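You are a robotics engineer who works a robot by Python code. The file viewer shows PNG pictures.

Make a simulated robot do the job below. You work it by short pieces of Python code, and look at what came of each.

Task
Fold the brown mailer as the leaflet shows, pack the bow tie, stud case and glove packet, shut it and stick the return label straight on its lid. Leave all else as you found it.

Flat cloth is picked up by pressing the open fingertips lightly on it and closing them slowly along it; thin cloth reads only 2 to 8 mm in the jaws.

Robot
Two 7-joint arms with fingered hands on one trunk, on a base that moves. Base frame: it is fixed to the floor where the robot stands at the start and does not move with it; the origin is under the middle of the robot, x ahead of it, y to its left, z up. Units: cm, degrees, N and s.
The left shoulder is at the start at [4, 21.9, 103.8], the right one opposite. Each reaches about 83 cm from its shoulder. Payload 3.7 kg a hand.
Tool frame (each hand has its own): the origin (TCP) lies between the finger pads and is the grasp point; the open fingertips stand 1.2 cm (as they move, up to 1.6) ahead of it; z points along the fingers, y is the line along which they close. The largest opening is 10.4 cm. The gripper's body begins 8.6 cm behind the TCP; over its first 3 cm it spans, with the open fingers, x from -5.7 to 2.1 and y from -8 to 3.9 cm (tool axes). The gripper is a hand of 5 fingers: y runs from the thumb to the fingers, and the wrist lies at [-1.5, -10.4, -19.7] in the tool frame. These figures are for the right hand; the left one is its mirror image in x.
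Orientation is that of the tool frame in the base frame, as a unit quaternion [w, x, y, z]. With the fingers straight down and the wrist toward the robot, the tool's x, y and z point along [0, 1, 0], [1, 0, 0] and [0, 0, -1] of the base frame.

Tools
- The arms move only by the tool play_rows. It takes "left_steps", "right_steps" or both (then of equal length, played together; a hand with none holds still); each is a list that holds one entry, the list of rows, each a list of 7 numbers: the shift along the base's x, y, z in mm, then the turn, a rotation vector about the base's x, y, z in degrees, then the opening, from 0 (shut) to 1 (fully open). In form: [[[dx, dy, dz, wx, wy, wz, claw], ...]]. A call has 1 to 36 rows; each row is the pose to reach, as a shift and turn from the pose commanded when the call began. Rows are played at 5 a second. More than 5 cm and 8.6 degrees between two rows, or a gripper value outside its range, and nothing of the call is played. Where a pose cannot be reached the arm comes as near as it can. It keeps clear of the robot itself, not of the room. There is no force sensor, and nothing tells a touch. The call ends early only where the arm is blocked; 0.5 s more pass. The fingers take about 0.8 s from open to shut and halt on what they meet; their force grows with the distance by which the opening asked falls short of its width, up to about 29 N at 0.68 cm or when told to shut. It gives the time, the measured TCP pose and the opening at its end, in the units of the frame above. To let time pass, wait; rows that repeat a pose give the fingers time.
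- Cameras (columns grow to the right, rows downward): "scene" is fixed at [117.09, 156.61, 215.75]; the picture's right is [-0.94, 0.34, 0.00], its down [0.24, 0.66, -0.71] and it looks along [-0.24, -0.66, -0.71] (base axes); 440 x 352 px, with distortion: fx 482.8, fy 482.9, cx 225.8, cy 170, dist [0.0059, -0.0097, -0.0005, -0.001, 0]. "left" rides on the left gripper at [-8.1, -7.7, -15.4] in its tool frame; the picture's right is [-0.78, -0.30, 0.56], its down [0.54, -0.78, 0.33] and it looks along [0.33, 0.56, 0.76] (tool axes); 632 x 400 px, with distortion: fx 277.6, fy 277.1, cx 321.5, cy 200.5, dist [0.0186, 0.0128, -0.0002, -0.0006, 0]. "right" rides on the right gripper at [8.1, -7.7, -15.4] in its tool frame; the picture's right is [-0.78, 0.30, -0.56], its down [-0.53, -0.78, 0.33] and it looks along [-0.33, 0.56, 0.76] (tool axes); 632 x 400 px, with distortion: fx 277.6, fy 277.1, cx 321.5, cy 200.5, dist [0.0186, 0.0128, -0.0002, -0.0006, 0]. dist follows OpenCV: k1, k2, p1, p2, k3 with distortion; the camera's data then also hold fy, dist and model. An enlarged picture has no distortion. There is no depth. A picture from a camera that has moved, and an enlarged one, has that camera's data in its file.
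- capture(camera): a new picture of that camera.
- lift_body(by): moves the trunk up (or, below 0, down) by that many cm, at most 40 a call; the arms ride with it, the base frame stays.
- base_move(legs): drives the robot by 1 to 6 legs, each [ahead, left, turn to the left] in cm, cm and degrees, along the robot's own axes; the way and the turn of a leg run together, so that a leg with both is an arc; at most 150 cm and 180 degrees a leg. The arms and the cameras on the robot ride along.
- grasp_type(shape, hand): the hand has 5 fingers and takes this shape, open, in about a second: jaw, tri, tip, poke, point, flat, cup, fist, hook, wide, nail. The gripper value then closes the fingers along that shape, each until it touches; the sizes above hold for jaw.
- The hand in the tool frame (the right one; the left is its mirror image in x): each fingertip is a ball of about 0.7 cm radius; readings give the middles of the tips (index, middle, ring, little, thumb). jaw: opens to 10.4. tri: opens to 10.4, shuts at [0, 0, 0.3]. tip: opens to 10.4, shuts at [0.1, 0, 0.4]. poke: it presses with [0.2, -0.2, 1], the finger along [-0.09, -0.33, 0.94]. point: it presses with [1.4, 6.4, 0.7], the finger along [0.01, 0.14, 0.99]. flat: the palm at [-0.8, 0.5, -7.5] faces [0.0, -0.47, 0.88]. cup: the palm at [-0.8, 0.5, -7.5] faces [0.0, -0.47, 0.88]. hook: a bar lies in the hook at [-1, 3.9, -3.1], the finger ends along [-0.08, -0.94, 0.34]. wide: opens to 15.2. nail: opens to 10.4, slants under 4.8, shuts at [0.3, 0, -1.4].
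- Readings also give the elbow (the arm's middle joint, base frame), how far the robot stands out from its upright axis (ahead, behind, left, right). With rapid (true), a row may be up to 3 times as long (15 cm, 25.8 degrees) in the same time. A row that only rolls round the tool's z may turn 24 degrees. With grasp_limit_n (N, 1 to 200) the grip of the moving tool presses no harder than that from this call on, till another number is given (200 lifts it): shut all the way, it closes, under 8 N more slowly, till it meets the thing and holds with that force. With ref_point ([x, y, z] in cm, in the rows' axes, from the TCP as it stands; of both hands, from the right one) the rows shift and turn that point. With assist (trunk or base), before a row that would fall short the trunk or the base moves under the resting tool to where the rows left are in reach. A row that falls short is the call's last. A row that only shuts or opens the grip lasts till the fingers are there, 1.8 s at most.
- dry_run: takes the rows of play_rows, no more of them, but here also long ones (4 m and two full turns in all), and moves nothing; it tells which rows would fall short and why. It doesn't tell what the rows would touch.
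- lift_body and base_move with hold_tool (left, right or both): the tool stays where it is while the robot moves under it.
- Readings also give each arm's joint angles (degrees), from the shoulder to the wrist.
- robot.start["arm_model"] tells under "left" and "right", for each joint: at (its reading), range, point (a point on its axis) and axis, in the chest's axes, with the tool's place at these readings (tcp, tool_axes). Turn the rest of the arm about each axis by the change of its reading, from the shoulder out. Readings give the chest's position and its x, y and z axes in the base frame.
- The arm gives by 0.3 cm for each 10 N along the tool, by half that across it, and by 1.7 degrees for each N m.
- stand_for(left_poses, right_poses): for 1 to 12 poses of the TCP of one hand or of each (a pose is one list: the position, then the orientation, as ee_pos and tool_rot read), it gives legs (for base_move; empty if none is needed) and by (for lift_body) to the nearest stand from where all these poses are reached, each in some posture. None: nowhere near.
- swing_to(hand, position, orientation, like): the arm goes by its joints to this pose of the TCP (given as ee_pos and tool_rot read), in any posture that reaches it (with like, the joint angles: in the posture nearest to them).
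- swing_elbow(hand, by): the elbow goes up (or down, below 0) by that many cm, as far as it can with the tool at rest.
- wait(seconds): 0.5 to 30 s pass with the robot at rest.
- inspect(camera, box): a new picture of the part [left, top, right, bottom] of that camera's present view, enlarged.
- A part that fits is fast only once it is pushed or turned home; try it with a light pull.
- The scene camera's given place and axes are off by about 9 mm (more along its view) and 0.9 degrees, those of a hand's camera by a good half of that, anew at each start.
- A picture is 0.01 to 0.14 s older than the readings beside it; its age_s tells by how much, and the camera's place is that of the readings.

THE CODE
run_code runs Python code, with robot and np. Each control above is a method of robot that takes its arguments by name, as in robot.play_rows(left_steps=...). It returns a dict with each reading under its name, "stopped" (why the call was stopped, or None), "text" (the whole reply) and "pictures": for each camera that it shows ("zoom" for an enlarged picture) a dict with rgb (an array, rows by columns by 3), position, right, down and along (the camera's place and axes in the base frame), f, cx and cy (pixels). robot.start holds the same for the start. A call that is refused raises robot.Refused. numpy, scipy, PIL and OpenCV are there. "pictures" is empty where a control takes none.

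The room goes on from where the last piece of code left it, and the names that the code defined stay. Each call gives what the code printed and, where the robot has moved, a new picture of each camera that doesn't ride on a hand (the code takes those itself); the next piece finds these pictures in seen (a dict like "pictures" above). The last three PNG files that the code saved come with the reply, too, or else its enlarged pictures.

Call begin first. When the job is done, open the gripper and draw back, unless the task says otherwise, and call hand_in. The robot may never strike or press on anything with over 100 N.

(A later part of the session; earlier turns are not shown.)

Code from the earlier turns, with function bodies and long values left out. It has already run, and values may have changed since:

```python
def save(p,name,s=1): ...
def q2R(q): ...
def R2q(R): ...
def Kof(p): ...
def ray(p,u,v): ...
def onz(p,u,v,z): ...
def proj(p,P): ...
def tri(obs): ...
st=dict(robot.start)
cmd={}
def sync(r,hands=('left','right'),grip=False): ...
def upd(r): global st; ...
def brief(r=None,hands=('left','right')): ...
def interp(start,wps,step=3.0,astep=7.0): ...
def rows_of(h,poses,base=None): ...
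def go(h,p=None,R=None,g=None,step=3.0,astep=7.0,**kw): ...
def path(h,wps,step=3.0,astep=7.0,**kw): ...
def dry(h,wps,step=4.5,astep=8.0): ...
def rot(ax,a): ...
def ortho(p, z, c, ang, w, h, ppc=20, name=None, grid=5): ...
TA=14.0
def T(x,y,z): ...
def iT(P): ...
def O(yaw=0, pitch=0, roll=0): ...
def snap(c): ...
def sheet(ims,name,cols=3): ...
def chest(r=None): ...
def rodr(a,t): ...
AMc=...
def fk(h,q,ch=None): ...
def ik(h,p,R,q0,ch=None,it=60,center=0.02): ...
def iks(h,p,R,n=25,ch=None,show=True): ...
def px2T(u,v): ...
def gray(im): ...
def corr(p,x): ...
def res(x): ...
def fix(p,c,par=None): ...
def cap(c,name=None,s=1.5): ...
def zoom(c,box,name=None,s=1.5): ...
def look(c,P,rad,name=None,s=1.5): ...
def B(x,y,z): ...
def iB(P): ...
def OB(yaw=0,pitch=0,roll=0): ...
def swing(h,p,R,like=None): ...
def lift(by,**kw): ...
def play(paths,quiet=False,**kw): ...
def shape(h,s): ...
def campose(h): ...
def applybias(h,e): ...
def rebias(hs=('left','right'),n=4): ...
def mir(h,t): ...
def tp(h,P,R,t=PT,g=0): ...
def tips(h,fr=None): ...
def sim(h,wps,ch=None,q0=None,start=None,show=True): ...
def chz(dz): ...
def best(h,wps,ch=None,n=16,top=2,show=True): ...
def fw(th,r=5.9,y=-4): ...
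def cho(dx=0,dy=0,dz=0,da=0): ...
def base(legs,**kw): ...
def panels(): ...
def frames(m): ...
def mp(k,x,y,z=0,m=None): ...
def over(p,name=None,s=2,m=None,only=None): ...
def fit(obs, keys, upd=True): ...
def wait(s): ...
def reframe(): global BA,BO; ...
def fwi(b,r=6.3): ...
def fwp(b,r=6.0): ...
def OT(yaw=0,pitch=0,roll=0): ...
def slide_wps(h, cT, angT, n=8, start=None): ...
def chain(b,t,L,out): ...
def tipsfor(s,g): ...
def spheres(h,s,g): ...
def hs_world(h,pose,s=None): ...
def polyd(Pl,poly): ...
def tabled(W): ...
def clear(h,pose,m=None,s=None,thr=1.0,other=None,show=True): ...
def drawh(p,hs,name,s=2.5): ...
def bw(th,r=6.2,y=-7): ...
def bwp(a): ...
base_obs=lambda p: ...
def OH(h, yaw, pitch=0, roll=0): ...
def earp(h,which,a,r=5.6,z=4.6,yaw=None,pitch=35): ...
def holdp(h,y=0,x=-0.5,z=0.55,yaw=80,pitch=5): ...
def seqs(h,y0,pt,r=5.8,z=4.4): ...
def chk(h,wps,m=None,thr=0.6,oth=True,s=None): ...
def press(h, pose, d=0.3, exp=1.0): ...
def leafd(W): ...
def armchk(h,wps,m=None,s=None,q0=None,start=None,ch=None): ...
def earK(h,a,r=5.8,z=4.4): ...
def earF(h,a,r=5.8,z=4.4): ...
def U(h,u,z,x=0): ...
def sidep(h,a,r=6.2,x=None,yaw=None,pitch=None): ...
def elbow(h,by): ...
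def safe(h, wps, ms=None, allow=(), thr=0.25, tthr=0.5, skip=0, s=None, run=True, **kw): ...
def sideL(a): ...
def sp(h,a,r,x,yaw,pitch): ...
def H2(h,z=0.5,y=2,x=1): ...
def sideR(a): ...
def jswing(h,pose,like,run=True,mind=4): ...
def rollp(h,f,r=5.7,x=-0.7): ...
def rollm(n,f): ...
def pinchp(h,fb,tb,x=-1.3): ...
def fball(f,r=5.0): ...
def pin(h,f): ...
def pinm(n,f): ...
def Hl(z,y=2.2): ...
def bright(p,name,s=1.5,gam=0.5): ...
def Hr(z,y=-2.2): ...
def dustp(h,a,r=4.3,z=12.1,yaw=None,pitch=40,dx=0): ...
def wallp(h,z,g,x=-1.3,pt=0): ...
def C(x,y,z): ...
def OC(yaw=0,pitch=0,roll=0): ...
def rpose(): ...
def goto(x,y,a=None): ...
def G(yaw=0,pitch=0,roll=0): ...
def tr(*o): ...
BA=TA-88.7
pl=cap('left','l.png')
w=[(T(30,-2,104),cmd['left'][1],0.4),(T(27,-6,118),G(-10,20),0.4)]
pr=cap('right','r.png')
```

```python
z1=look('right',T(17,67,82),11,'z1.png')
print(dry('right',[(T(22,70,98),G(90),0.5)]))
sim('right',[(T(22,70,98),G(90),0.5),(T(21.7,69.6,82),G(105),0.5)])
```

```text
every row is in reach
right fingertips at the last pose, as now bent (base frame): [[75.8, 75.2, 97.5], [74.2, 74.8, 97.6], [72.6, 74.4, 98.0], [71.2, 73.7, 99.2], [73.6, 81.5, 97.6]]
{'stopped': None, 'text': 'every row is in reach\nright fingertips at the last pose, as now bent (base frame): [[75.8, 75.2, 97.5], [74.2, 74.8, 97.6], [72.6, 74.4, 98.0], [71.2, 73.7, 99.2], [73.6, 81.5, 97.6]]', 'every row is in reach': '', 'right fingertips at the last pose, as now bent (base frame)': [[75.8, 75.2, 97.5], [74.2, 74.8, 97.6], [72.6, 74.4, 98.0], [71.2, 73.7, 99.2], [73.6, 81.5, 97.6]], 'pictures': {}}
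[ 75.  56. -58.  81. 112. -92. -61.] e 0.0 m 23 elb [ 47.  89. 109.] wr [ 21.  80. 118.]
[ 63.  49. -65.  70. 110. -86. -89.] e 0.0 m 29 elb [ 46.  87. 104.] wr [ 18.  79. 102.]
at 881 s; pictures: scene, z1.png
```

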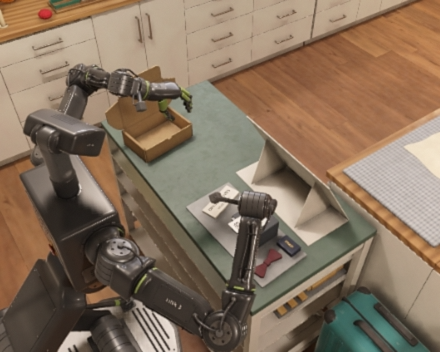

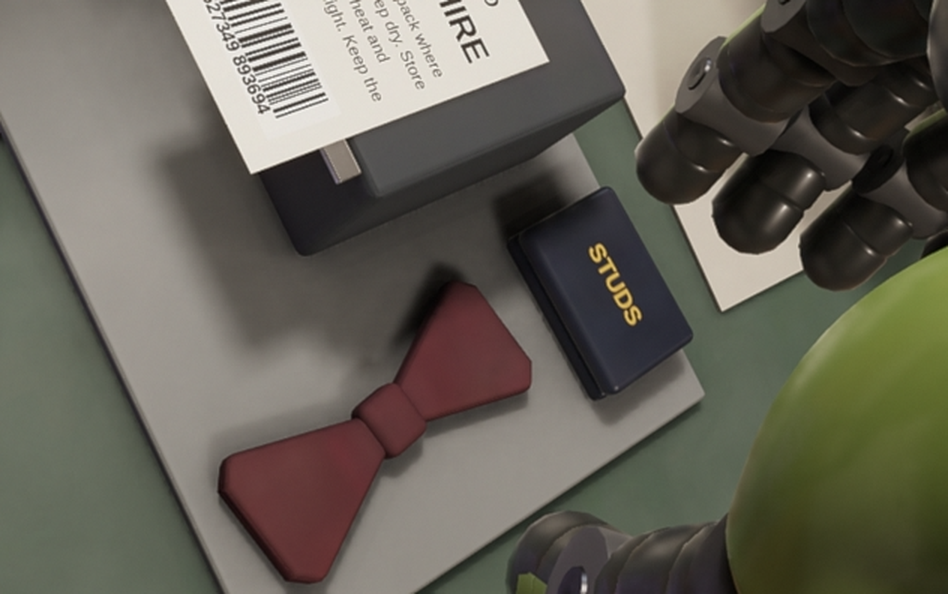

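```python
go('right',T(23,72,99),G(103))
shape('right','tip')
go('right',g=0.35)
z2=look('right',T(17,67,82),10,'z2.png')
pr=cap('right','r.png')
print(np.round([iT(t) for t in st['right_fingertips']],1))
```

```text
right [75.02, 80.34, 99.06] err [ 0.12 -0.09  0.06] rot [-0.4  0.   0.1] gap 5.12 j [70.8, 51.4, -45.1, 75.4, 108.7, -107.5, -72.5] elb [93.5, 100.97, 107.28]
tip [[-0.05, 5.64, 0.26], [-0.86, -0.48, -4.39], [-2.47, -0.86, -5.02], [-3.6, -0.95, -5.7], [0.01, -5.88, 0.21]] 9.7
right [75.01, 80.35, 99.06] err [ 0.11 -0.08  0.06] rot [-0.4  0.  -0. ] gap 3.35 j [70.8, 51.4, -45.0, 75.4, 108.6, -107.4, -72.3] elb [93.19, 101.25, 107.27]
[[-68.4  14.1   0.3]
 [-70.1  11.8  -4.8]
 [-71.7  12.   -5.6]
 [-72.9  12.2  -6.2]
 [-69.7   9.9   0.2]]
at 886 s; pictures: scene, z2.png, r.png
```

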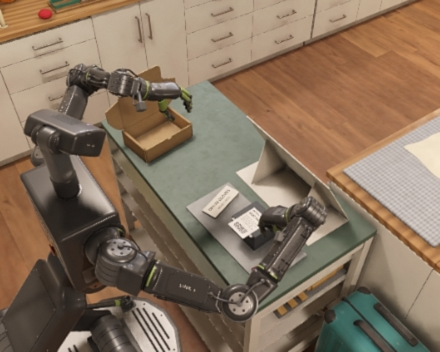

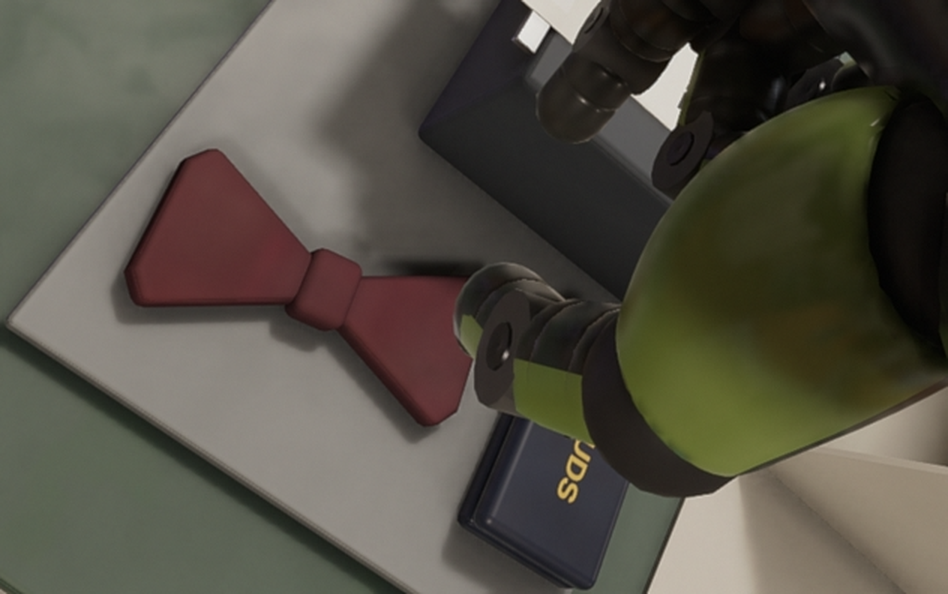

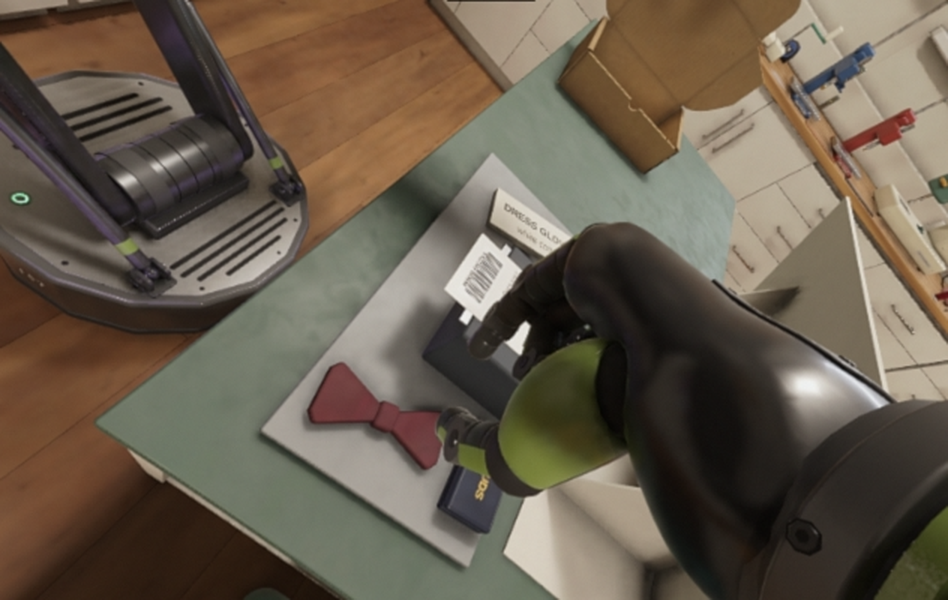

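```python
def t2(a,b,n=''):
    r=tr((z1,1.5,*a),(z2,1.5,*b));print(n,r);return r[0]
t2((391,417),(326,287),'knot top')
t2((232,456),(188,152),'wing near -y corner')
t2((220,468),(181,160),'wing near')
t2((322,582),(140,304),'wing near +y')
t2((531,388),(440,423),'wing far +y')
t2((303,254),(419,135),'disp bottom corner')
t2((338,183),(535,52),'peel bar')
t2((634,322),(568,498),'S letter')
t2((614,393),(477,527),'stud corner near +y top')
t2((692,340),(592,587),'stud corner far +y top')
t2((704,396),(704,396),'junk')
for n,(u,v) in dict(a=(519,235),b=(607,188),c=(692,340),d=(612,393)).items(): print(n,iT(onz(z1,u/1.5,v/1.5,83.4)))
for n,(u,v) in dict(a=(376,196),b=(624,95),c=(303,254)).items(): print(n,iT(onz(z1,u/1.5,v/1.5,88 if n!='c' else 80.7)))
```

```text
knot top (array([21.2 , 69.66, 81.12]), [0.04, 0.04])
wing near -y corner (array([26.91, 68.94, 80.74]), [0.39, 0.39])
wing near (array([26.98, 69.04, 79.8 ]), [0.23, 0.23])
wing near +y (array([25.34, 73.58, 81.02]), [0.1, 0.1])
wing far +y (array([15.79, 70.76, 81.61]), [0.19, 0.19])
disp bottom corner (array([21.7 , 63.12, 80.45]), [0.06, 0.06])
peel bar (array([22.27, 62.17, 87.46]), [0.45, 0.45])
S letter (array([10.92, 70.14, 82.41]), [0.19, 0.19])
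stud corner near +y top (array([12.69, 72.35, 81.57]), [0.02, 0.02])
stud corner far +y top (array([ 8.7 , 71.77, 82.44]), [0.17, 0.17])
junk (array([18.58, 72.26, 96.93]), [1.09, 1.09])
a [15.02 65.48 83.4 ]
b [10.5  64.96 83.4 ]
c [ 9.61 71.75 83.4 ]
d [13.95 72.2  83.4 ]
a [21.98 63.19 88.  ]
b [11.45 62.43 88.  ]
c [21.86 63.19 80.7 ]
at 886 s; pictures: none, as the robot has not moved
```

```python
print(z1['position'],iT(z1['position']),iT(z2['position']))
for z in (81.5,82.0,82.3):
    print(z,iT(onz(z1,391/1.5,417/1.5,z)),iT(onz(z2,326/1.5,287/1.5,z)))
print('mat corner', iT(onz(z2,8/1.5,322/1.5,80.6)), iT(onz(z1,704/1.5,396/1.5,80.6)))
a=ortho(z1,82.0,T(18,68,0)[:2],TA,24,16,30,'a.png',grid=2);b=ortho(z2,82.0,T(18,68,0)[:2],TA,24,16,30,'b.png',grid=2)
```

```text
[ 91.56  81.53 123.94] [ 39.43  69.04 123.94] [ 29.14  81.51 114.68]
81.5 [21.4  69.69 81.5 ] [21.24 69.78 81.5 ]
82.0 [21.61 69.68 82.  ] [21.36 69.95 82.  ]
82.3 [21.74 69.67 82.3 ] [21.43 70.06 82.3 ]
mat corner [27.59 75.92 80.6 ] [ 8.12 74.21 80.6 ]
at 886 s; pictures: a.png, b.png
```

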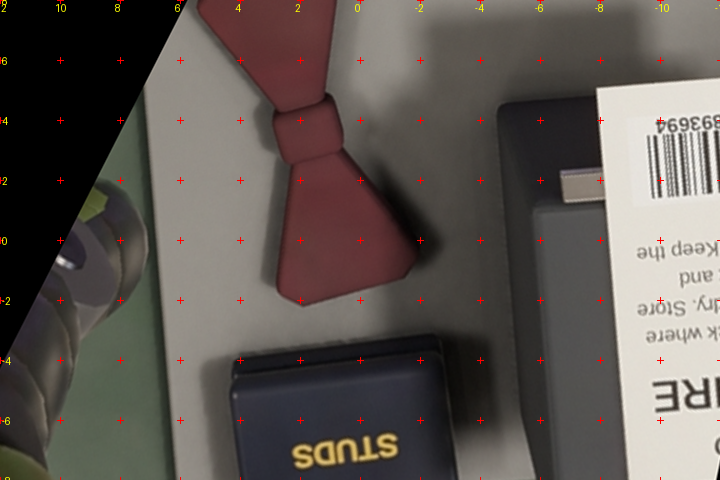

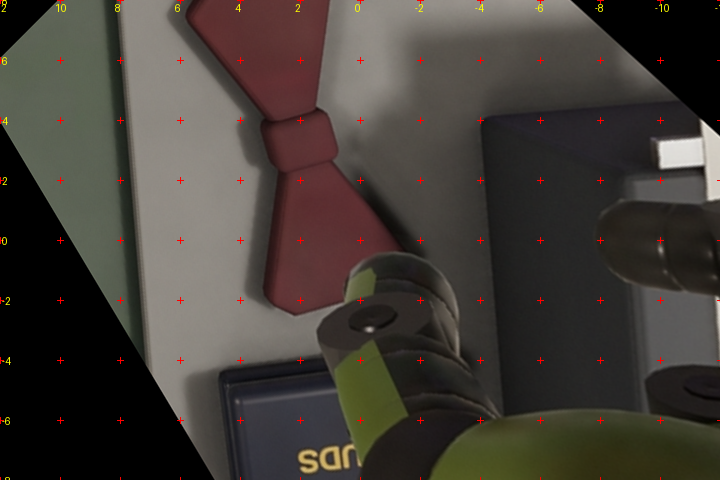

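```python
OBS={'disp':((16.55,57.2,84.3),(5.6,5.7,3.7),4.0),'label':((20.15,57.1,88.2),(5.7,3.8,0.2),4.3),'stud':((12.0,68.6,82.1),(2.4,3.5,1.5),6.5),'gloves':((19.5,39.4,81.1),(7.55,2.9,0.5),20.6)}
def obsd(h,pose,s=None,skip=()):
    W,r,N=hs_world(h,pose,s);Wt=np.array([iT(w_) for w_ in W]);out={}
    for k,(c,e,a) in OBS.items():
        if k in skip: continue
        L=np.abs((Wt-np.array(c))@rot('z',a))-np.array(e);d=np.linalg.norm(np.maximum(L,0),axis=1)+np.minimum(L.max(1),0)-r;i=d.argmin();out[k]=(round(float(d[i]),1),N[i])
    d=leafd(W)-r;out['leaf']=(round(float(d.min()),1),N[d.argmin()]);d=Wt[:,2]-r-80.65;out['mat']=(round(float(d.min()),1),N[d.argmin()])
    return out
for p in (0,4,8): print(p,obsd('right',(T(21.5,69.7,81.8),G(104.6,p),0.35)))
go('right',T(21.5,69.7,85.5),G(104.6,3))
rebias('right',2)
z3=look('right',T(21.5,69.7,82),6,'z3.png')
print(tips('right'))
print(iT(onz(z3,316,200,82.3)))
```

```text
0 {'disp': (1.6, 'idx1'), 'label': (4.0, 'idx0'), 'stud': (3.5, 'lit1'), 'gloves': (20.2, 'idx1'), 'leaf': (13.8, 'wrist'), 'mat': (0.1, 'idxTIP')}
4 {'disp': (1.8, 'idx1'), 'label': (4.2, 'idx1'), 'stud': (3.6, 'lit1'), 'gloves': (20.5, 'idx1'), 'leaf': (14.3, 'wrist'), 'mat': (-0.1, 'thumbTIP')}
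8 {'disp': (2.0, 'idx1'), 'label': (4.3, 'idx1'), 'stud': (3.6, 'lit1'), 'gloves': (20.9, 'idx1'), 'leaf': (14.9, 'wrist'), 'mat': (-0.3, 'thumbTIP')}
right [74.13, 77.73, 85.43] err [ 0.13 -0.1  -0.07] rot [ 0.1 -0.   0. ] gap 3.61 j [57.8, 47.0, -48.3, 69.6, 104.2, -95.8, -85.5] elb [94.09, 99.47, 101.5]
bias right [ 0.02 -0.08 -0.01  0.03  0.06 -0.  ]
[[-69.97  12.09   5.26]
 [-73.08  10.87  10.23]
 [-73.24   9.19  10.95]
 [-73.29   8.02  11.7 ]
 [-75.04  11.6    5.1 ]]
[21.6  69.88 82.3 ]
at 889 s; pictures: scene, z3.png
```

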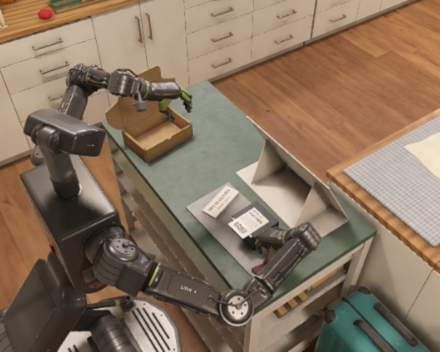

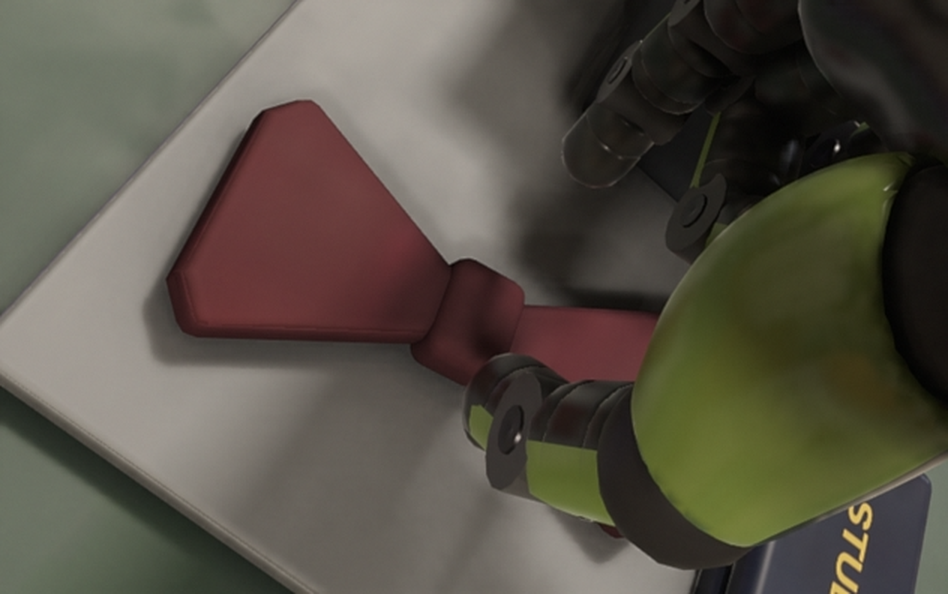

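```python
print(iT(onz(z3,480/1.5,315/1.5,82.3)))
go('right',T(21.45,69.7,81.85),G(104.6,1),step=1.5)
print(np.round([iT(t) for t in np.array(st['right_fingertips'])@q2R(st['right_tool_rot']).T+np.array(st['right_ee_pos'])],2))
go('right',g=0,grasp_limit_n=12)
go('right',T(21.45,69.9,85),step=1)
z3=look('right',T(21.5,69.7,85),7,'z3.png')
```

```text
[21.32 70.03 82.3 ]
right [74.14, 77.91, 82.05] err [0.19 0.09 0.2 ] rot [-0.2 -0.   0. ] gap 3.62 j [55.2, 45.9, -49.1, 68.2, 101.3, -93.0, -88.1] elb [93.91, 98.88, 100.66]
[[22.34 67.33 81.73]
 [20.66 70.05 86.8 ]
 [18.98 69.91 87.53]
 [17.83 69.75 88.29]
 [21.02 72.25 81.73]]
right [73.99, 77.85, 82.01] err [0.04 0.03 0.16] rot [-0.1  0.   0. ] gap 1.73 j [55.2, 45.9, -49.2, 68.2, 101.1, -93.1, -88.1] elb [94.04, 99.1, 100.96]
right [73.88, 78.25, 85.01] err [-0.02  0.24  0.01] rot [-0.2 -0.   0. ] gap 1.7 j [57.5, 46.9, -48.0, 70.0, 102.2, -95.8, -85.4] elb [94.07, 99.42, 101.92]
at 893 s; pictures: scene, z3.png
```

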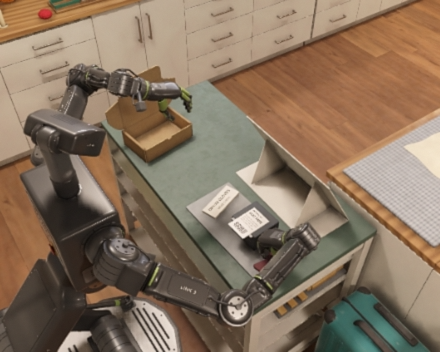

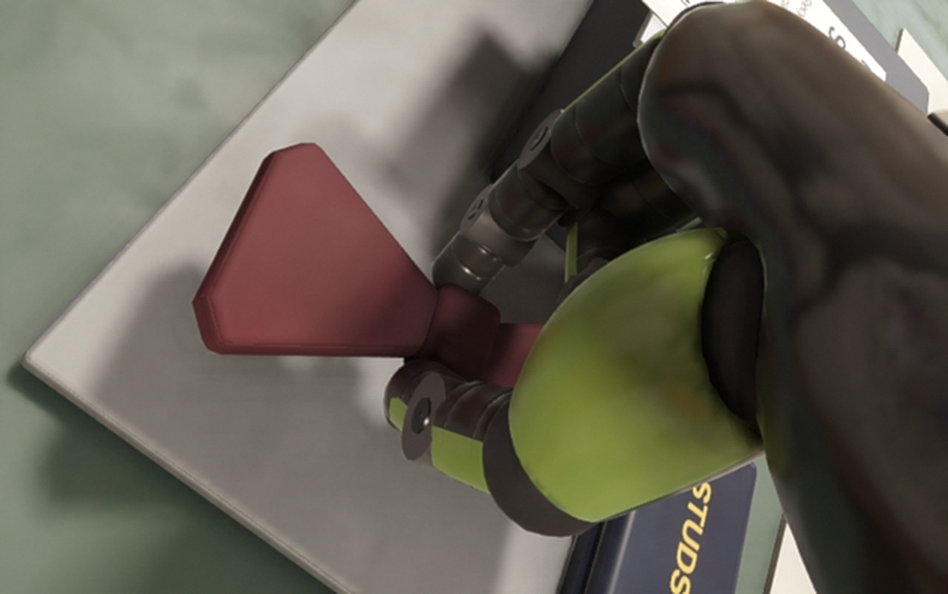

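```python
go('right',T(22,71,96),G(100),step=2)
for x,y in ((2,4.4),(2.5,4.4),(3,4.4),(3,-4.4),(4,4.4)):
  for pt in (0,10,20,30):
    print(x,y,pt,clear('right',(B(x,y,1.5),OB(0,pt),0.18),thr=1.5,show=False)[:4])
for dy in (34,42,50):
    print(dy);sim('right',[(B(-3,4,16),OB(0,10),0.2),(B(3,4,1.5),OB(0,10),0.2)],ch=cho(0,dy),q0=[60,50,-50,100,90,-70,-30],start=[B(-3,4,16),OB(0,10),0.2])
print(AMc['right'][5])
```

```text
right [74.42, 79.32, 95.96] err [ 0.25  0.11 -0.04] rot [-0.1 -0.1  0.1] gap 1.7 j [67.1, 51.0, -45.5, 76.0, 106.4, -102.7, -72.0] elb [93.7, 100.98, 105.76]
2 4.4 0 [(0.1, 'base', 'idxTIP'), (0.1, 'base', 'thumbTIP'), (0.4, 'table', 'idxTIP'), (0.5, 'base', 'idx2')]
2 4.4 10 [(-0.1, 'base', 'thumbTIP'), (0.2, 'table', 'thumbTIP'), (0.3, 'base', 'idxTIP'), (0.4, 'base', 'thumb2')]
2 4.4 20 [(-0.4, 'base', 'thumbTIP'), (-0.1, 'table', 'thumbTIP'), (0.0, 'base', 'thumb2'), (0.6, 'base', 'idxTIP')]
2 4.4 30 [(-0.6, 'base', 'thumbTIP'), (-0.3, 'base', 'thumb2'), (-0.3, 'table', 'thumbTIP'), (0.2, 'F', 'flange')]
2.5 4.4 0 [(0.1, 'base', 'idxTIP'), (0.1, 'base', 'thumbTIP'), (0.2, 'K', 'idx1'), (0.4, 'table', 'idxTIP')]
2.5 4.4 10 [(-0.1, 'base', 'thumbTIP'), (0.2, 'table', 'thumbTIP'), (0.3, 'base', 'idxTIP'), (0.4, 'base', 'thumb2')]
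2.5 4.4 20 [(-0.4, 'base', 'thumbTIP'), (-0.1, 'table', 'thumbTIP'), (0.0, 'base', 'thumb2'), (0.6, 'base', 'idxTIP')]
2.5 4.4 30 [(-0.6, 'base', 'thumbTIP'), (-0.3, 'base', 'thumb2'), (-0.3, 'table', 'thumbTIP'), (-0.1, 'F', 'flange')]
3 4.4 0 [(-0.3, 'K', 'idx1'), (0.1, 'base', 'idxTIP'), (0.1, 'base', 'thumbTIP'), (0.3, 'lid', 'idx0')]
3 4.4 10 [(-0.1, 'base', 'thumbTIP'), (0.2, 'table', 'thumbTIP'), (0.3, 'K', 'idx1'), (0.3, 'base', 'idxTIP')]
3 4.4 20 [(-0.4, 'base', 'thumbTIP'), (-0.1, 'table', 'thumbTIP'), (0.0, 'base', 'thumb2'), (0.6, 'base', 'idxTIP')]
3 4.4 30 [(-0.6, 'base', 'thumbTIP'), (-0.3, 'F', 'flange'), (-0.3, 'base', 'thumb2'), (-0.3, 'table', 'thumbTIP')]
3 -4.4 0 [(-0.3, 'K', 'idx1'), (0.1, 'base', 'idxTIP'), (0.1, 'base', 'thumbTIP'), (0.3, 'lid', 'idx0')]
3 -4.4 10 [(-0.1, 'base', 'thumbTIP'), (0.2, 'table', 'thumbTIP'), (0.3, 'K', 'idx1'), (0.3, 'base', 'idxTIP')]
3 -4.4 20 [(-0.4, 'base', 'thumbTIP'), (-0.1, 'table', 'thumbTIP'), (0.0, 'base', 'thumb2'), (0.6, 'base', 'idxTIP')]
3 -4.4 30 [(-0.6, 'base', 'thumbTIP'), (-0.3, 'F', 'flange'), (-0.3, 'base', 'thumb2'), (-0.3, 'table', 'thumbTIP')]
4 4.4 0 [(-1.0, 'K', 'idx0'), (-0.7, 'lid', 'idx0'), (-0.6, 'K', 'mid1'), (-0.6, 'lid', 'mid0')]
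4 4.4 10 [(-0.7, 'K', 'idx1'), (-0.1, 'base', 'thumbTIP'), (-0.1, 'lid', 'idx0'), (-0.0, 'K', 'mid1')]
4 4.4 20 [(-0.4, 'base', 'thumbTIP'), (-0.1, 'table', 'thumbTIP'), (0.0, 'base', 'thumb2'), (0.1, 'K', 'idx1')]
4 4.4 30 [(-0.6, 'F', 'flange'), (-0.6, 'base', 'thumbTIP'), (-0.3, 'base', 'thumb2'), (-0.3, 'table', 'thumbTIP')]
34
[ 71.  14. -59.  82.  96. -74. -39.] e 0.0 m 37 elb [ 37.  36. 104.] wr [ 22.  13. 114.]
[ 60.   6. -68.  71.  89. -61. -48.] e 0.0 m 29 elb [39. 31. 97.] wr [23.  7. 99.]
42
[ 69.  26. -56.  88. 101. -78. -43.] e 0.0 m 37 elb [ 39.  34. 103.] wr [ 22.  13. 114.]
[ 57.  18. -64.  80.  91. -65. -51.] e 0.0 m 41 elb [41. 30. 97.] wr [23.  7. 99.]
50
[ 67.  36. -53.  90. 107. -82. -50.] e 0.0 m 33 elb [ 42.  31. 103.] wr [ 22.  13. 114.]
[ 54.  29. -61.  85.  96. -68. -57.] e 0.0 m 47 elb [43. 28. 97.] wr [23.  7. 99.]
[[ -66.  170.]
 [ -23.  147.]
 [-147.  147.]
 [   2.  144.]
 [-164.  164.]
 [-115.  115.]
 [-172.  172.]]
at 895 s; pictures: scene
```

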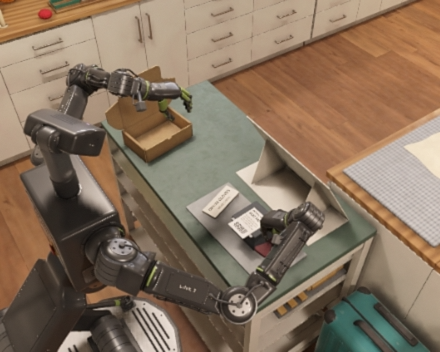

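```python
sim('left',[(T(32,2,120),G(15,25),0.4)])
go('left',T(32,2,120),G(15,25))
go('right',T(24,62,98),G(100),step=2.5)
goto(71,-4,181)
rebias(n=2)
print(brief(), iB(cmd['right'][0]))
pr=cap('right');over(pr,'o1.png',1.5)
pl=cap('left');over(pl,'o2.png',1.5)
```

```text
[114.  88. -64. 126.  72. -89.  46.] e 0.0 m 18 elb [ 66. -11. 115.] wr [ 50.   5. 133.]
left [100.56, 14.68, 120.17] err [-0.01 -0.    0.17] rot [-0.2  0.1 -0.1] gap 4.11 j [103.1, 86.5, -53.0, 126.4, 71.7, -90.2, 46.7] elb [135.88, 9.52, 114.77]
right [78.43, 71.15, 98.03] err [0.14 0.19 0.03] rot [ 0.  -0.1  0.2] gap 1.68 j [67.6, 45.8, -45.5, 88.4, 105.9, -98.0, -56.1] elb [91.98, 98.36, 105.45]
None [140.17, 18.91, -164.7] T: [ 71.    -3.86 112.81] [55.0, 36.5, 60.4, 51.3]
(array([71.  , -3.86]), np.float64(-178.895126412466))
bias left [-0.04  0.05  0.    0.1  -0.06 -0.01]
bias right [-0.    0.17 -0.05  0.    0.    0.  ]
left [111.62, -29.54, 119.93] err [ 0.06  0.05 -0.04] rot [ 0. -0. -0.] gap 4.11 j [102.9, 86.6, -53.0, 126.7, 71.6, -90.1, 47.0] elb [146.64, -34.86, 114.59]
right [89.59, 26.85, 98.01] err [ 0.03 -0.02 -0.05] rot [0. 0. 0.] gap 1.68 j [67.6, 45.6, -45.5, 88.2, 105.7, -98.0, -56.2] elb [103.14, 53.96, 105.2]
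None [-19.66   5.78  18.06]
at 904 s; pictures: scene, o1.png, o2.png
```

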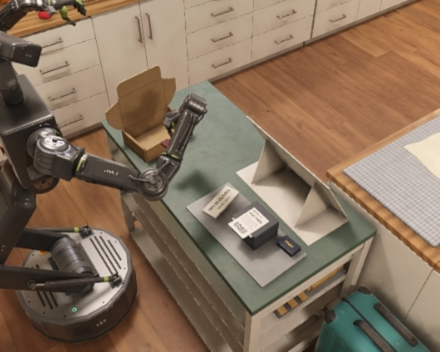

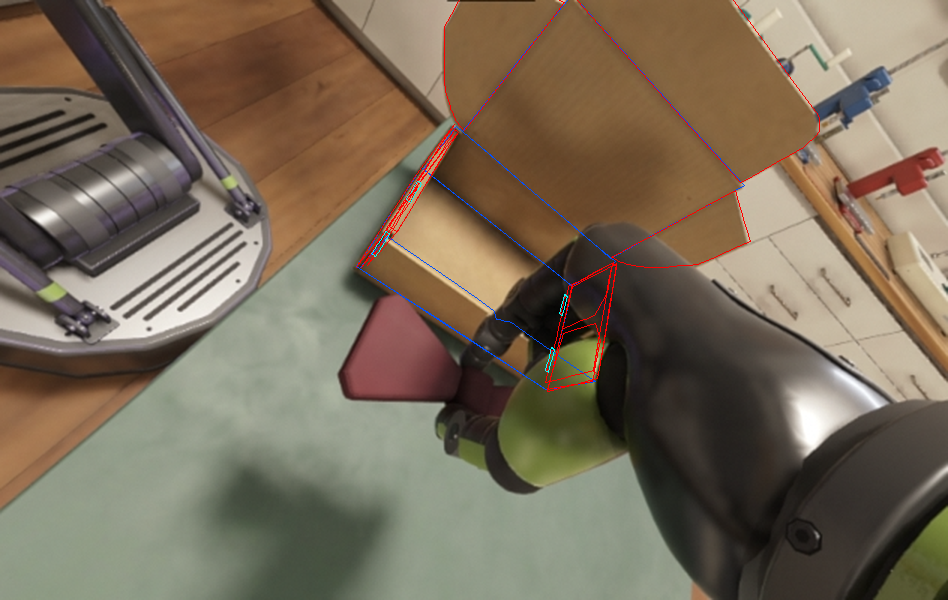

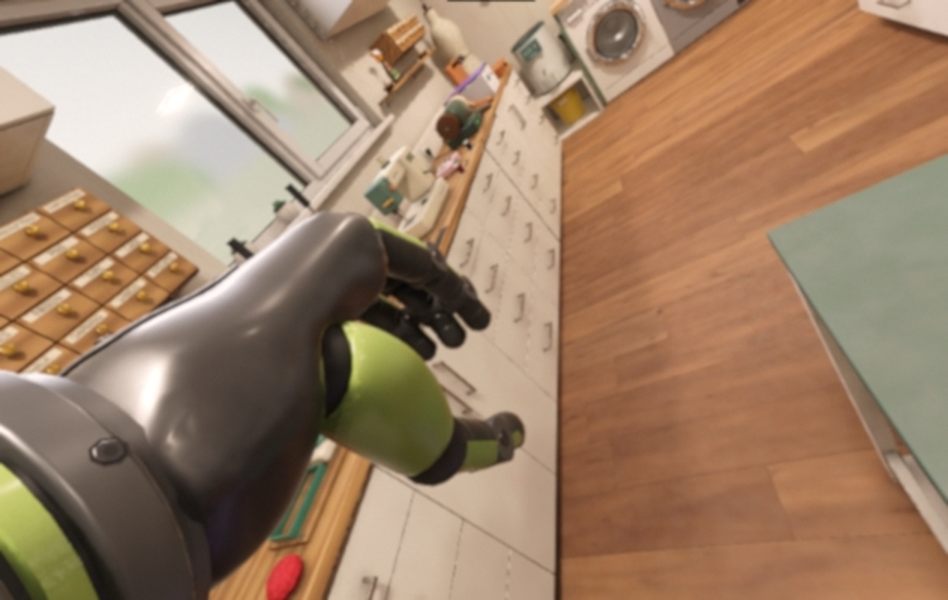

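```python
w=[(B(-1,-3.8,14),OB(0,2),0),(B(0,-3.8,4),OB(0,3),0),(B(2.0,-3.8,2.6),OB(0,4),0)]
safe('right',w,step=2)
rebias('right',2)
pr=cap('right');over(pr,'o1.png',1.5)
```

```text
right [89.32, 3.14, 82.47] err [-0.08 -0.04 -0.13] rot [ 0.   0.  -0.1] gap 1.71 j [61.6, 11.9, -56.9, 61.4, 88.2, -76.4, -61.5] elb [101.87, 36.13, 99.32]
bias right [ 0.01  0.09 -0.02  0.02  0.01 -0.25]
at 910 s; pictures: scene, o1.png
```

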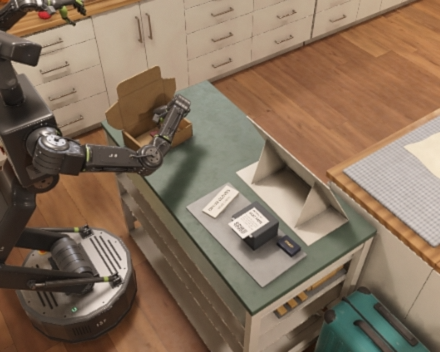

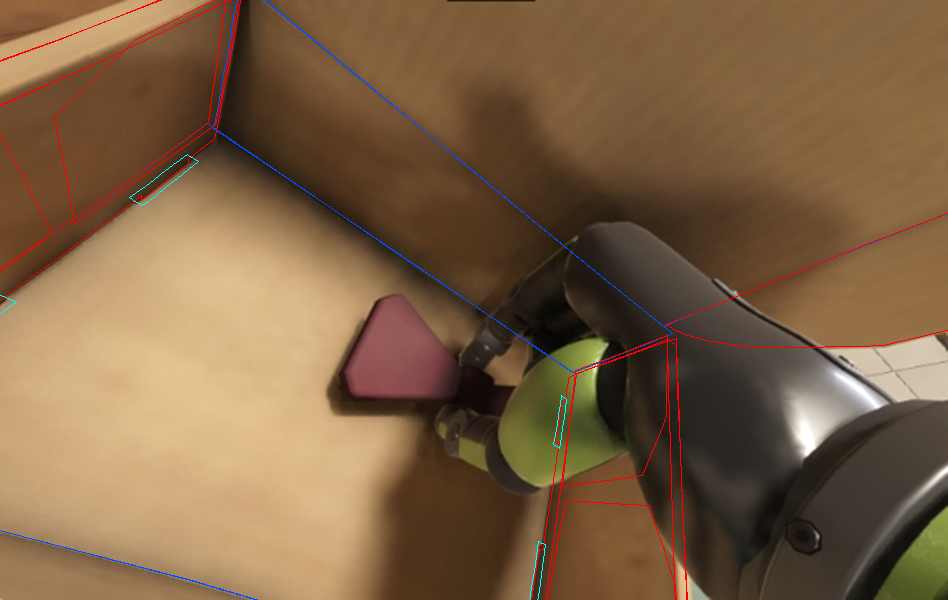

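```python
go('right',B(2.0,-3.8,1.75),OB(0,3),step=1)
go('right',g=0.3)
go('right',B(1.6,-3.8,5),step=1.5)
go('right',B(-1.5,-3.8,6),OB(0,12),step=1.5)
go('right',g=0)
pr=cap('right');over(pr,'o1.png',1.5)
a=ortho(pr,81.5,B(0,0,0)[:2],BA,26,18,30,'a.png',grid=2)
```

```text
right [89.39, 3.01, 81.83] err [-0.01 -0.17  0.08] rot [-0.2  0.1  0.2] gap 1.65 j [61.2, 11.5, -57.3, 61.2, 87.4, -76.1, -61.8] elb [101.83, 35.96, 98.83]
right [89.35, 3.05, 81.84] err [-0.05 -0.13  0.09] rot [-0.2  0.1  0.2] gap 3.29 j [61.3, 11.5, -57.3, 61.0, 87.4, -76.1, -61.9] elb [102.11, 35.96, 99.0]
right [89.3, 3.41, 85.04] err [ 0.06 -0.14  0.04] rot [-0.2  0.1  0.2] gap 3.28 j [64.2, 13.1, -57.7, 64.1, 89.5, -77.9, -58.6] elb [101.2, 36.59, 100.11]
right [87.92, 6.24, 86.18] err [-0.09 -0.15  0.18] rot [-0.2  0.1 -0. ] gap 3.28 j [61.0, 17.6, -51.3, 63.6, 96.5, -79.1, -65.9] elb [101.77, 39.54, 99.09]
right [87.93, 6.2, 86.18] err [-0.08 -0.19  0.18] rot [-0.1  0.1 -0. ] gap 0.02 j [61.1, 17.6, -51.4, 63.6, 96.5, -79.1, -65.8] elb [101.77, 39.54, 99.09]
at 915 s; pictures: scene, o1.png, a.png
```

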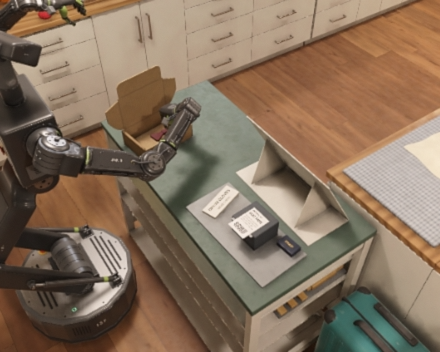

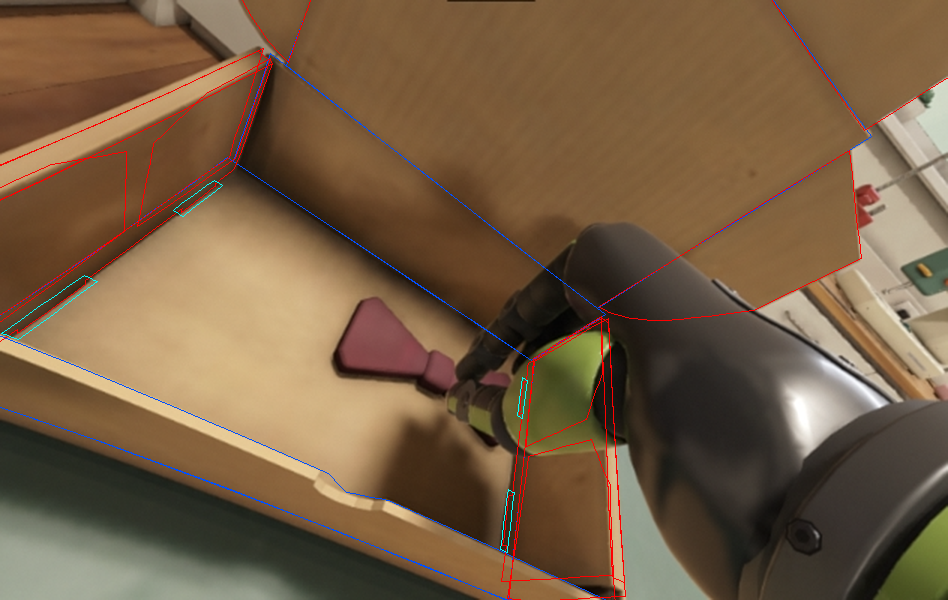

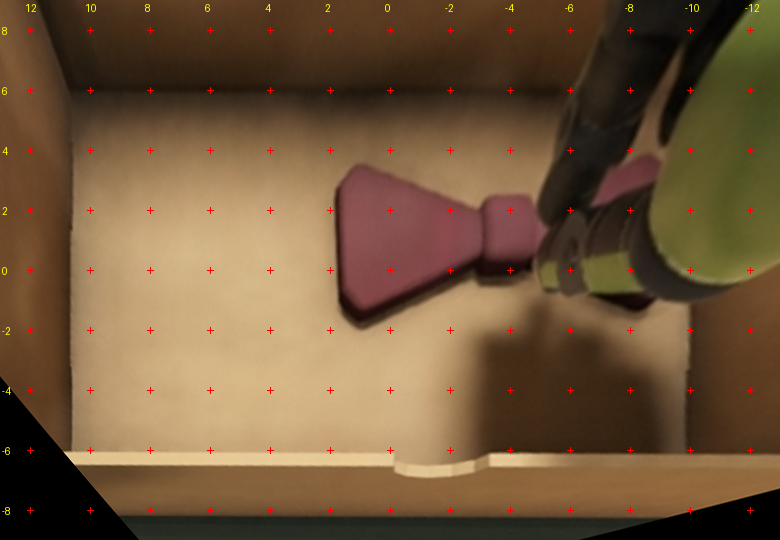

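```python
w=[(B(-1.8,-3.9,1.6),OB(0,8),0),(B(2.2,-3.9,1.6),OB(0,8),0)]
print(clear('right',w[-1],thr=1.0))
path('right',w,step=1)
go('right',B(0,-3.9,2.5),step=1.5)
go('right',B(-3,-2,12),OB(0,8),step=2.5)
pr=cap('right');over(pr,'o1.png',1.5)
a=ortho(pr,81.5,B(0,0,0)[:2],BA,26,18,30,'a.png',grid=2)
```

```text
[(0.2, 'base', 'idxTIP'), (0.2, 'base', 'thumbTIP'), (0.5, 'table', 'idxTIP'), (0.7, 'base', 'idx2'), (0.8, 'base', 'thumb2')]
[(0.2, 'base', 'idxTIP'), (0.2, 'base', 'thumbTIP'), (0.5, 'table', 'idxTIP'), (0.7, 'base', 'idx2'), (0.8, 'base', 'thumb2')]
right [89.32, 2.67, 81.6] err [-0.07 -0.29  0.  ] rot [-0.   0.4 -0. ] gap 0.02 j [59.5, 11.7, -54.8, 59.7, 90.3, -75.1, -65.7] elb [102.54, 36.31, 97.74]
right [88.59, 4.87, 82.56] err [ 0.07 -0.1   0.06] rot [-0.2  0.3 -0. ] gap 0.02 j [60.5, 14.9, -55.3, 61.4, 92.9, -76.1, -65.9] elb [102.05, 38.13, 98.58]
right [89.11, 8.4, 92.18] err [ 0.05 -0.08  0.18] rot [-0.1  0.3 -0.1] gap 0.02 j [65.7, 21.7, -50.8, 73.8, 96.2, -84.0, -55.2] elb [100.41, 41.53, 101.69]
at 920 s; pictures: scene, o1.png, a.png
```

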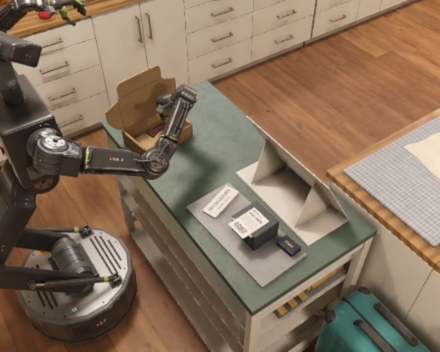

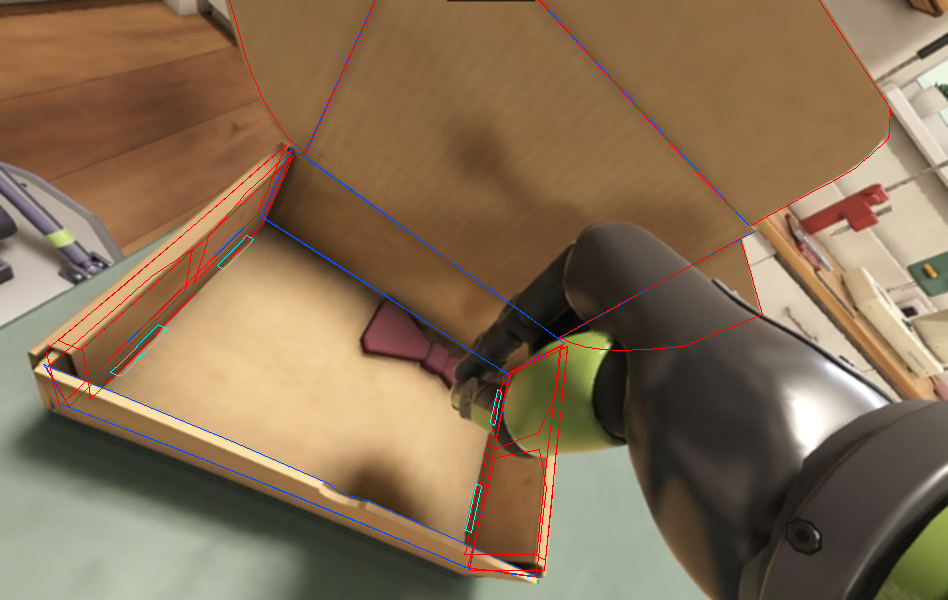

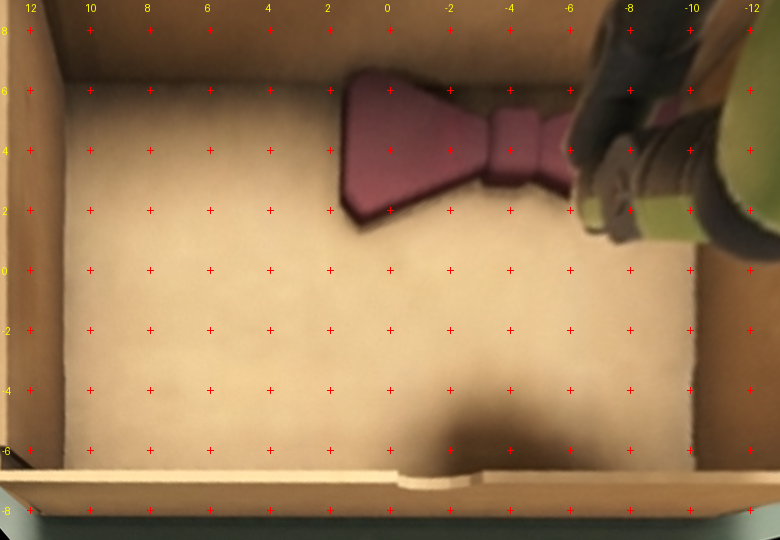

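```python
go('right',T(26,18,100),G(60))
go('right',T(26,23,102),G(20))
shape('right','tri')
goto(71,46,181)
rebias(n=2)
print(iT(cmd['right'][0]))
z1=look('right',T(12,68,82),8,'z1.png')
pr=cap('right','r.png')
```

```text
right [90.72, 28.77, 99.93] err [-0.15  0.01 -0.07] rot [-0.2  0.4  0. ] gap 0.02 j [62.4, 59.2, -40.5, 109.5, 93.9, -81.8, -14.4] elb [107.97, 60.31, 106.19]
right [89.61, 33.57, 102.05] err [-0.05 -0.04  0.05] rot [-0.3  0.2 -0.1] gap 0.02 j [64.4, 67.7, -40.9, 120.0, 76.5, -83.6, 27.2] elb [110.65, 63.29, 108.8]
tri [[0.81, 5.53, 0.38], [-0.91, 4.88, 0.4], [-2.55, -0.64, -5.88], [-3.58, -0.85, -6.36], [0.01, -5.68, 0.17]] 9.16
None [128.71, 65.04, -165.6] T: [ 71.14  43.26 112.92] [52.4, 36.4, 60.4, 58.2]
(array([71.14, 43.26]), np.float64(-179.54688539929202))
bias left [ 0.07  0.06  0.07 -0.23  0.11 -0.13]
bias right [-0.11  0.06 -0.05 -0.16 -0.05  0.  ]
[ 26.36  70.33 102.12]
at 932 s; pictures: scene, z1.png, r.png
```

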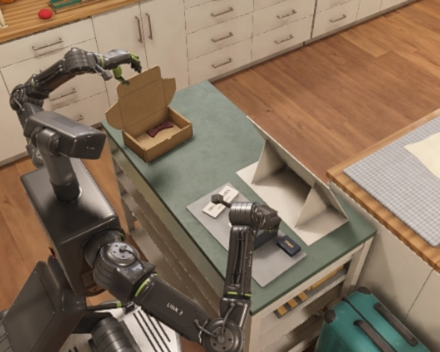

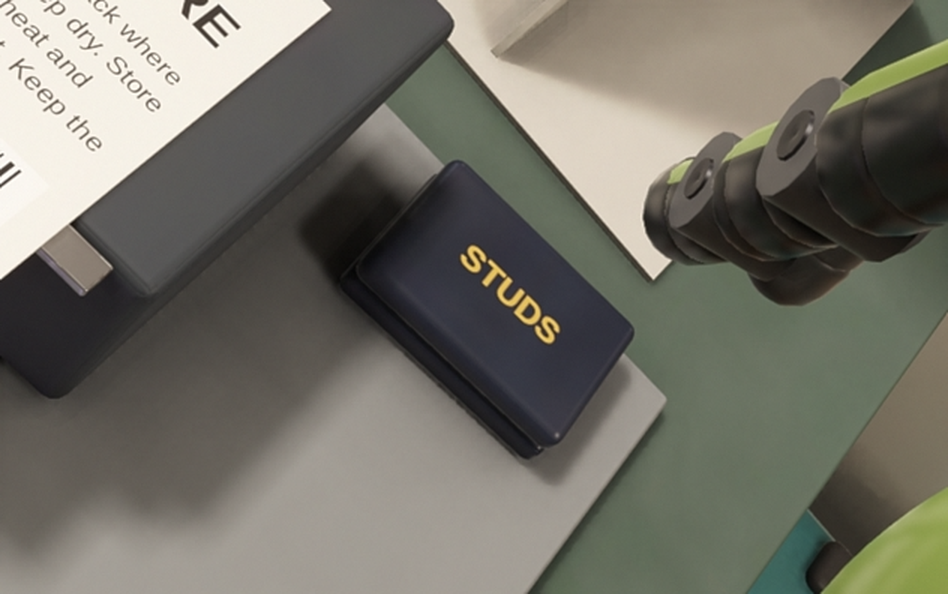

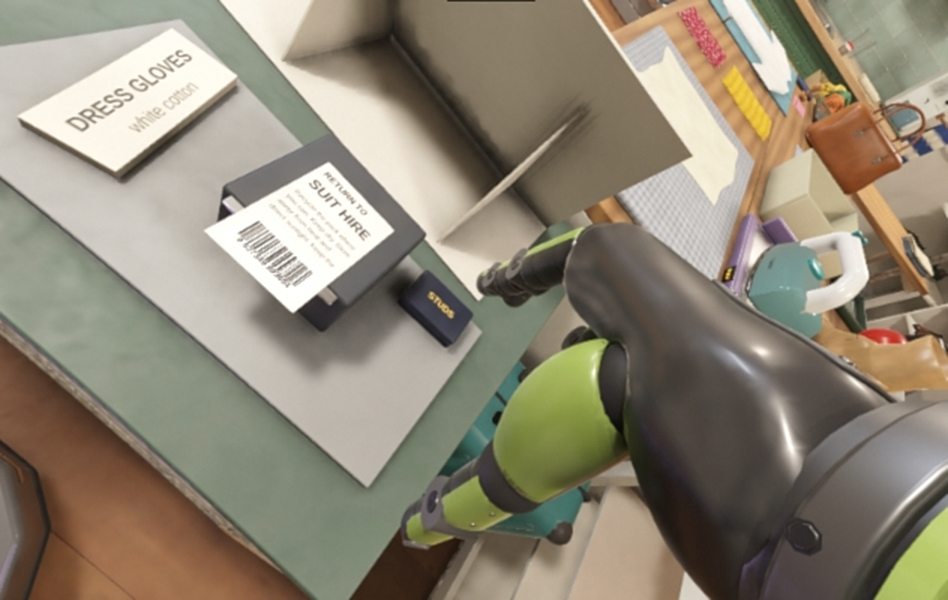

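```python
for z in (83.0,83.4,83.8):
    Cc=np.array([iT(onz(z1,u/1.5,v/1.5,z)) for u,v in [(358,272),(456,158),(636,334),(554,448)]]);print(z,np.round(Cc[:,:2],2).tolist(),Cc.mean(0))
print('bottom',[iT(onz(z1,u/1.5,v/1.5,80.7)) for u,v in [(339,284),(526,461)]])
print(obsd('right',(T(12.2,68.6,82.2),G(7,3),0.7)))
go('right',T(14,69,92),G(7,3),0.72)
go('right',T(12.3,68.6,87),G(7,3),0.72)
rebias('right',2)
z2=look('right',T(12,68,82),7,'z2.png')
print(st['right_fingertips'],st['right_finger_gap'])
```

```text
83.0 [[14.84, 65.47], [10.16, 64.79], [9.3, 71.71], [13.81, 72.23]] [12.03 68.55 83.  ]
83.4 [[15.09, 65.47], [10.46, 64.8], [9.61, 71.63], [14.07, 72.15]] [12.31 68.52 83.4 ]
83.8 [[15.34, 65.47], [10.76, 64.81], [9.93, 71.56], [14.34, 72.08]] [12.59 68.48 83.8 ]
bottom [array([14.1 , 65.39, 80.7 ]), array([13.28, 72.35, 80.7 ])]
{'disp': (4.2, 'idx0'), 'label': (6.7, 'thumb0'), 'stud': (0.8, 'idxTIP'), 'gloves': (21.1, 'cam'), 'leaf': (13.9, 'mid1'), 'mat': (0.4, 'thumbTIP')}
right [66.79, 75.21, 91.93] err [-0.1  -0.13 -0.07] rot [ 0.2 -0.1  0.3] gap 7.2 j [58.9, 50.2, -50.0, 99.4, 51.2, -73.4, 32.8] elb [95.11, 102.36, 102.98]
right [65.31, 74.46, 86.8] err [-0.03 -0.08 -0.2 ] rot [ 0.2 -0.1  0.3] gap 7.8 j [54.8, 47.3, -51.7, 94.0, 47.0, -67.0, 31.9] elb [94.99, 101.29, 100.95]
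bias right [ 0.04 -0.12 -0.09  0.17 -0.08  0.28]
[[0.89, 4.35, 0.43], [-0.83, 4.34, 0.38], [-2.52, -0.67, -5.48], [-3.59, -0.8, -6.2], [0.03, -4.66, 0.43]] 7.8
at 938 s; pictures: scene, z2.png
```

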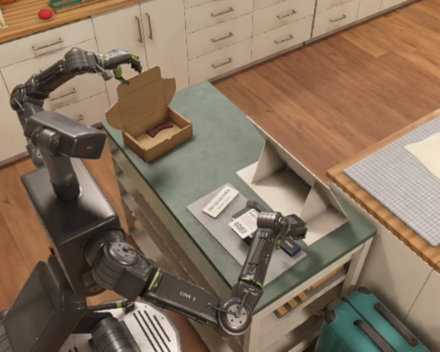

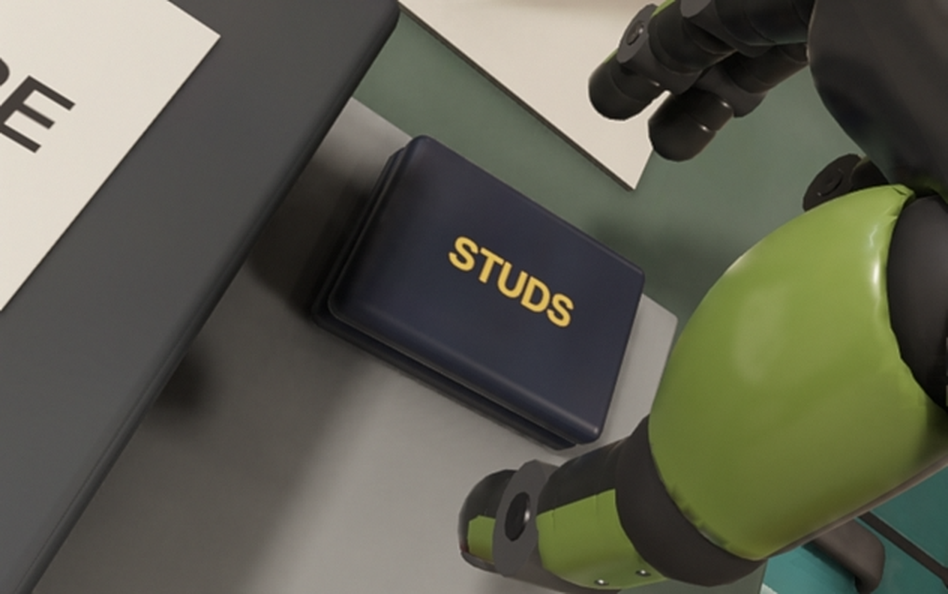

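```python
t2((456,160),(420,136),'far -y top')
t2((634,334),(644,275),'far +y top')
t2((556,445),(594,441),'near +y top')
t2((358,272),(329,305),'near -y top')
t2((340,283),(314,316),'near -y bottom')
t2((526,459),(560,449),'near +y bottom')
t2((511,294),(511,282),'U')
for z in (82.6,83.0,83.4):
    Cc=np.array([iT(onz(z2,u/1.5,v/1.5,z)) for u,v in [(326,305),(418,133),(647,273),(596,444)]]);print(z,np.round(Cc[:,:2],2).tolist(),Cc.mean(0))
```

```text
far -y top (array([ 9.32, 64.8 , 81.83]), [0.0, 0.0])
far +y top (array([ 8.53, 71.84, 81.97]), [0.02, 0.02])
near +y top (array([13.09, 72.38, 82.01]), [0.03, 0.03])
near -y top (array([13.77, 65.42, 81.22]), [0.05, 0.05])
near -y bottom (array([13.92, 65.37, 80.46]), [0.01, 0.01])
near +y bottom (array([13.17, 72.32, 80.59]), [0.01, 0.01])
U (array([11.19, 68.54, 82.27]), [0.03, 0.03])
82.6 [[14.38, 65.09], [9.76, 64.62], [8.82, 71.61], [13.4, 72.14]] [11.59 68.36 82.6 ]
83.0 [[14.53, 65.02], [10.01, 64.56], [9.08, 71.4], [13.57, 71.93]] [11.8  68.23 83.  ]
83.4 [[14.69, 64.95], [10.25, 64.5], [9.35, 71.2], [13.74, 71.72]] [12.01 68.09 83.4 ]
at 938 s; pictures: none, as the robot has not moved
```

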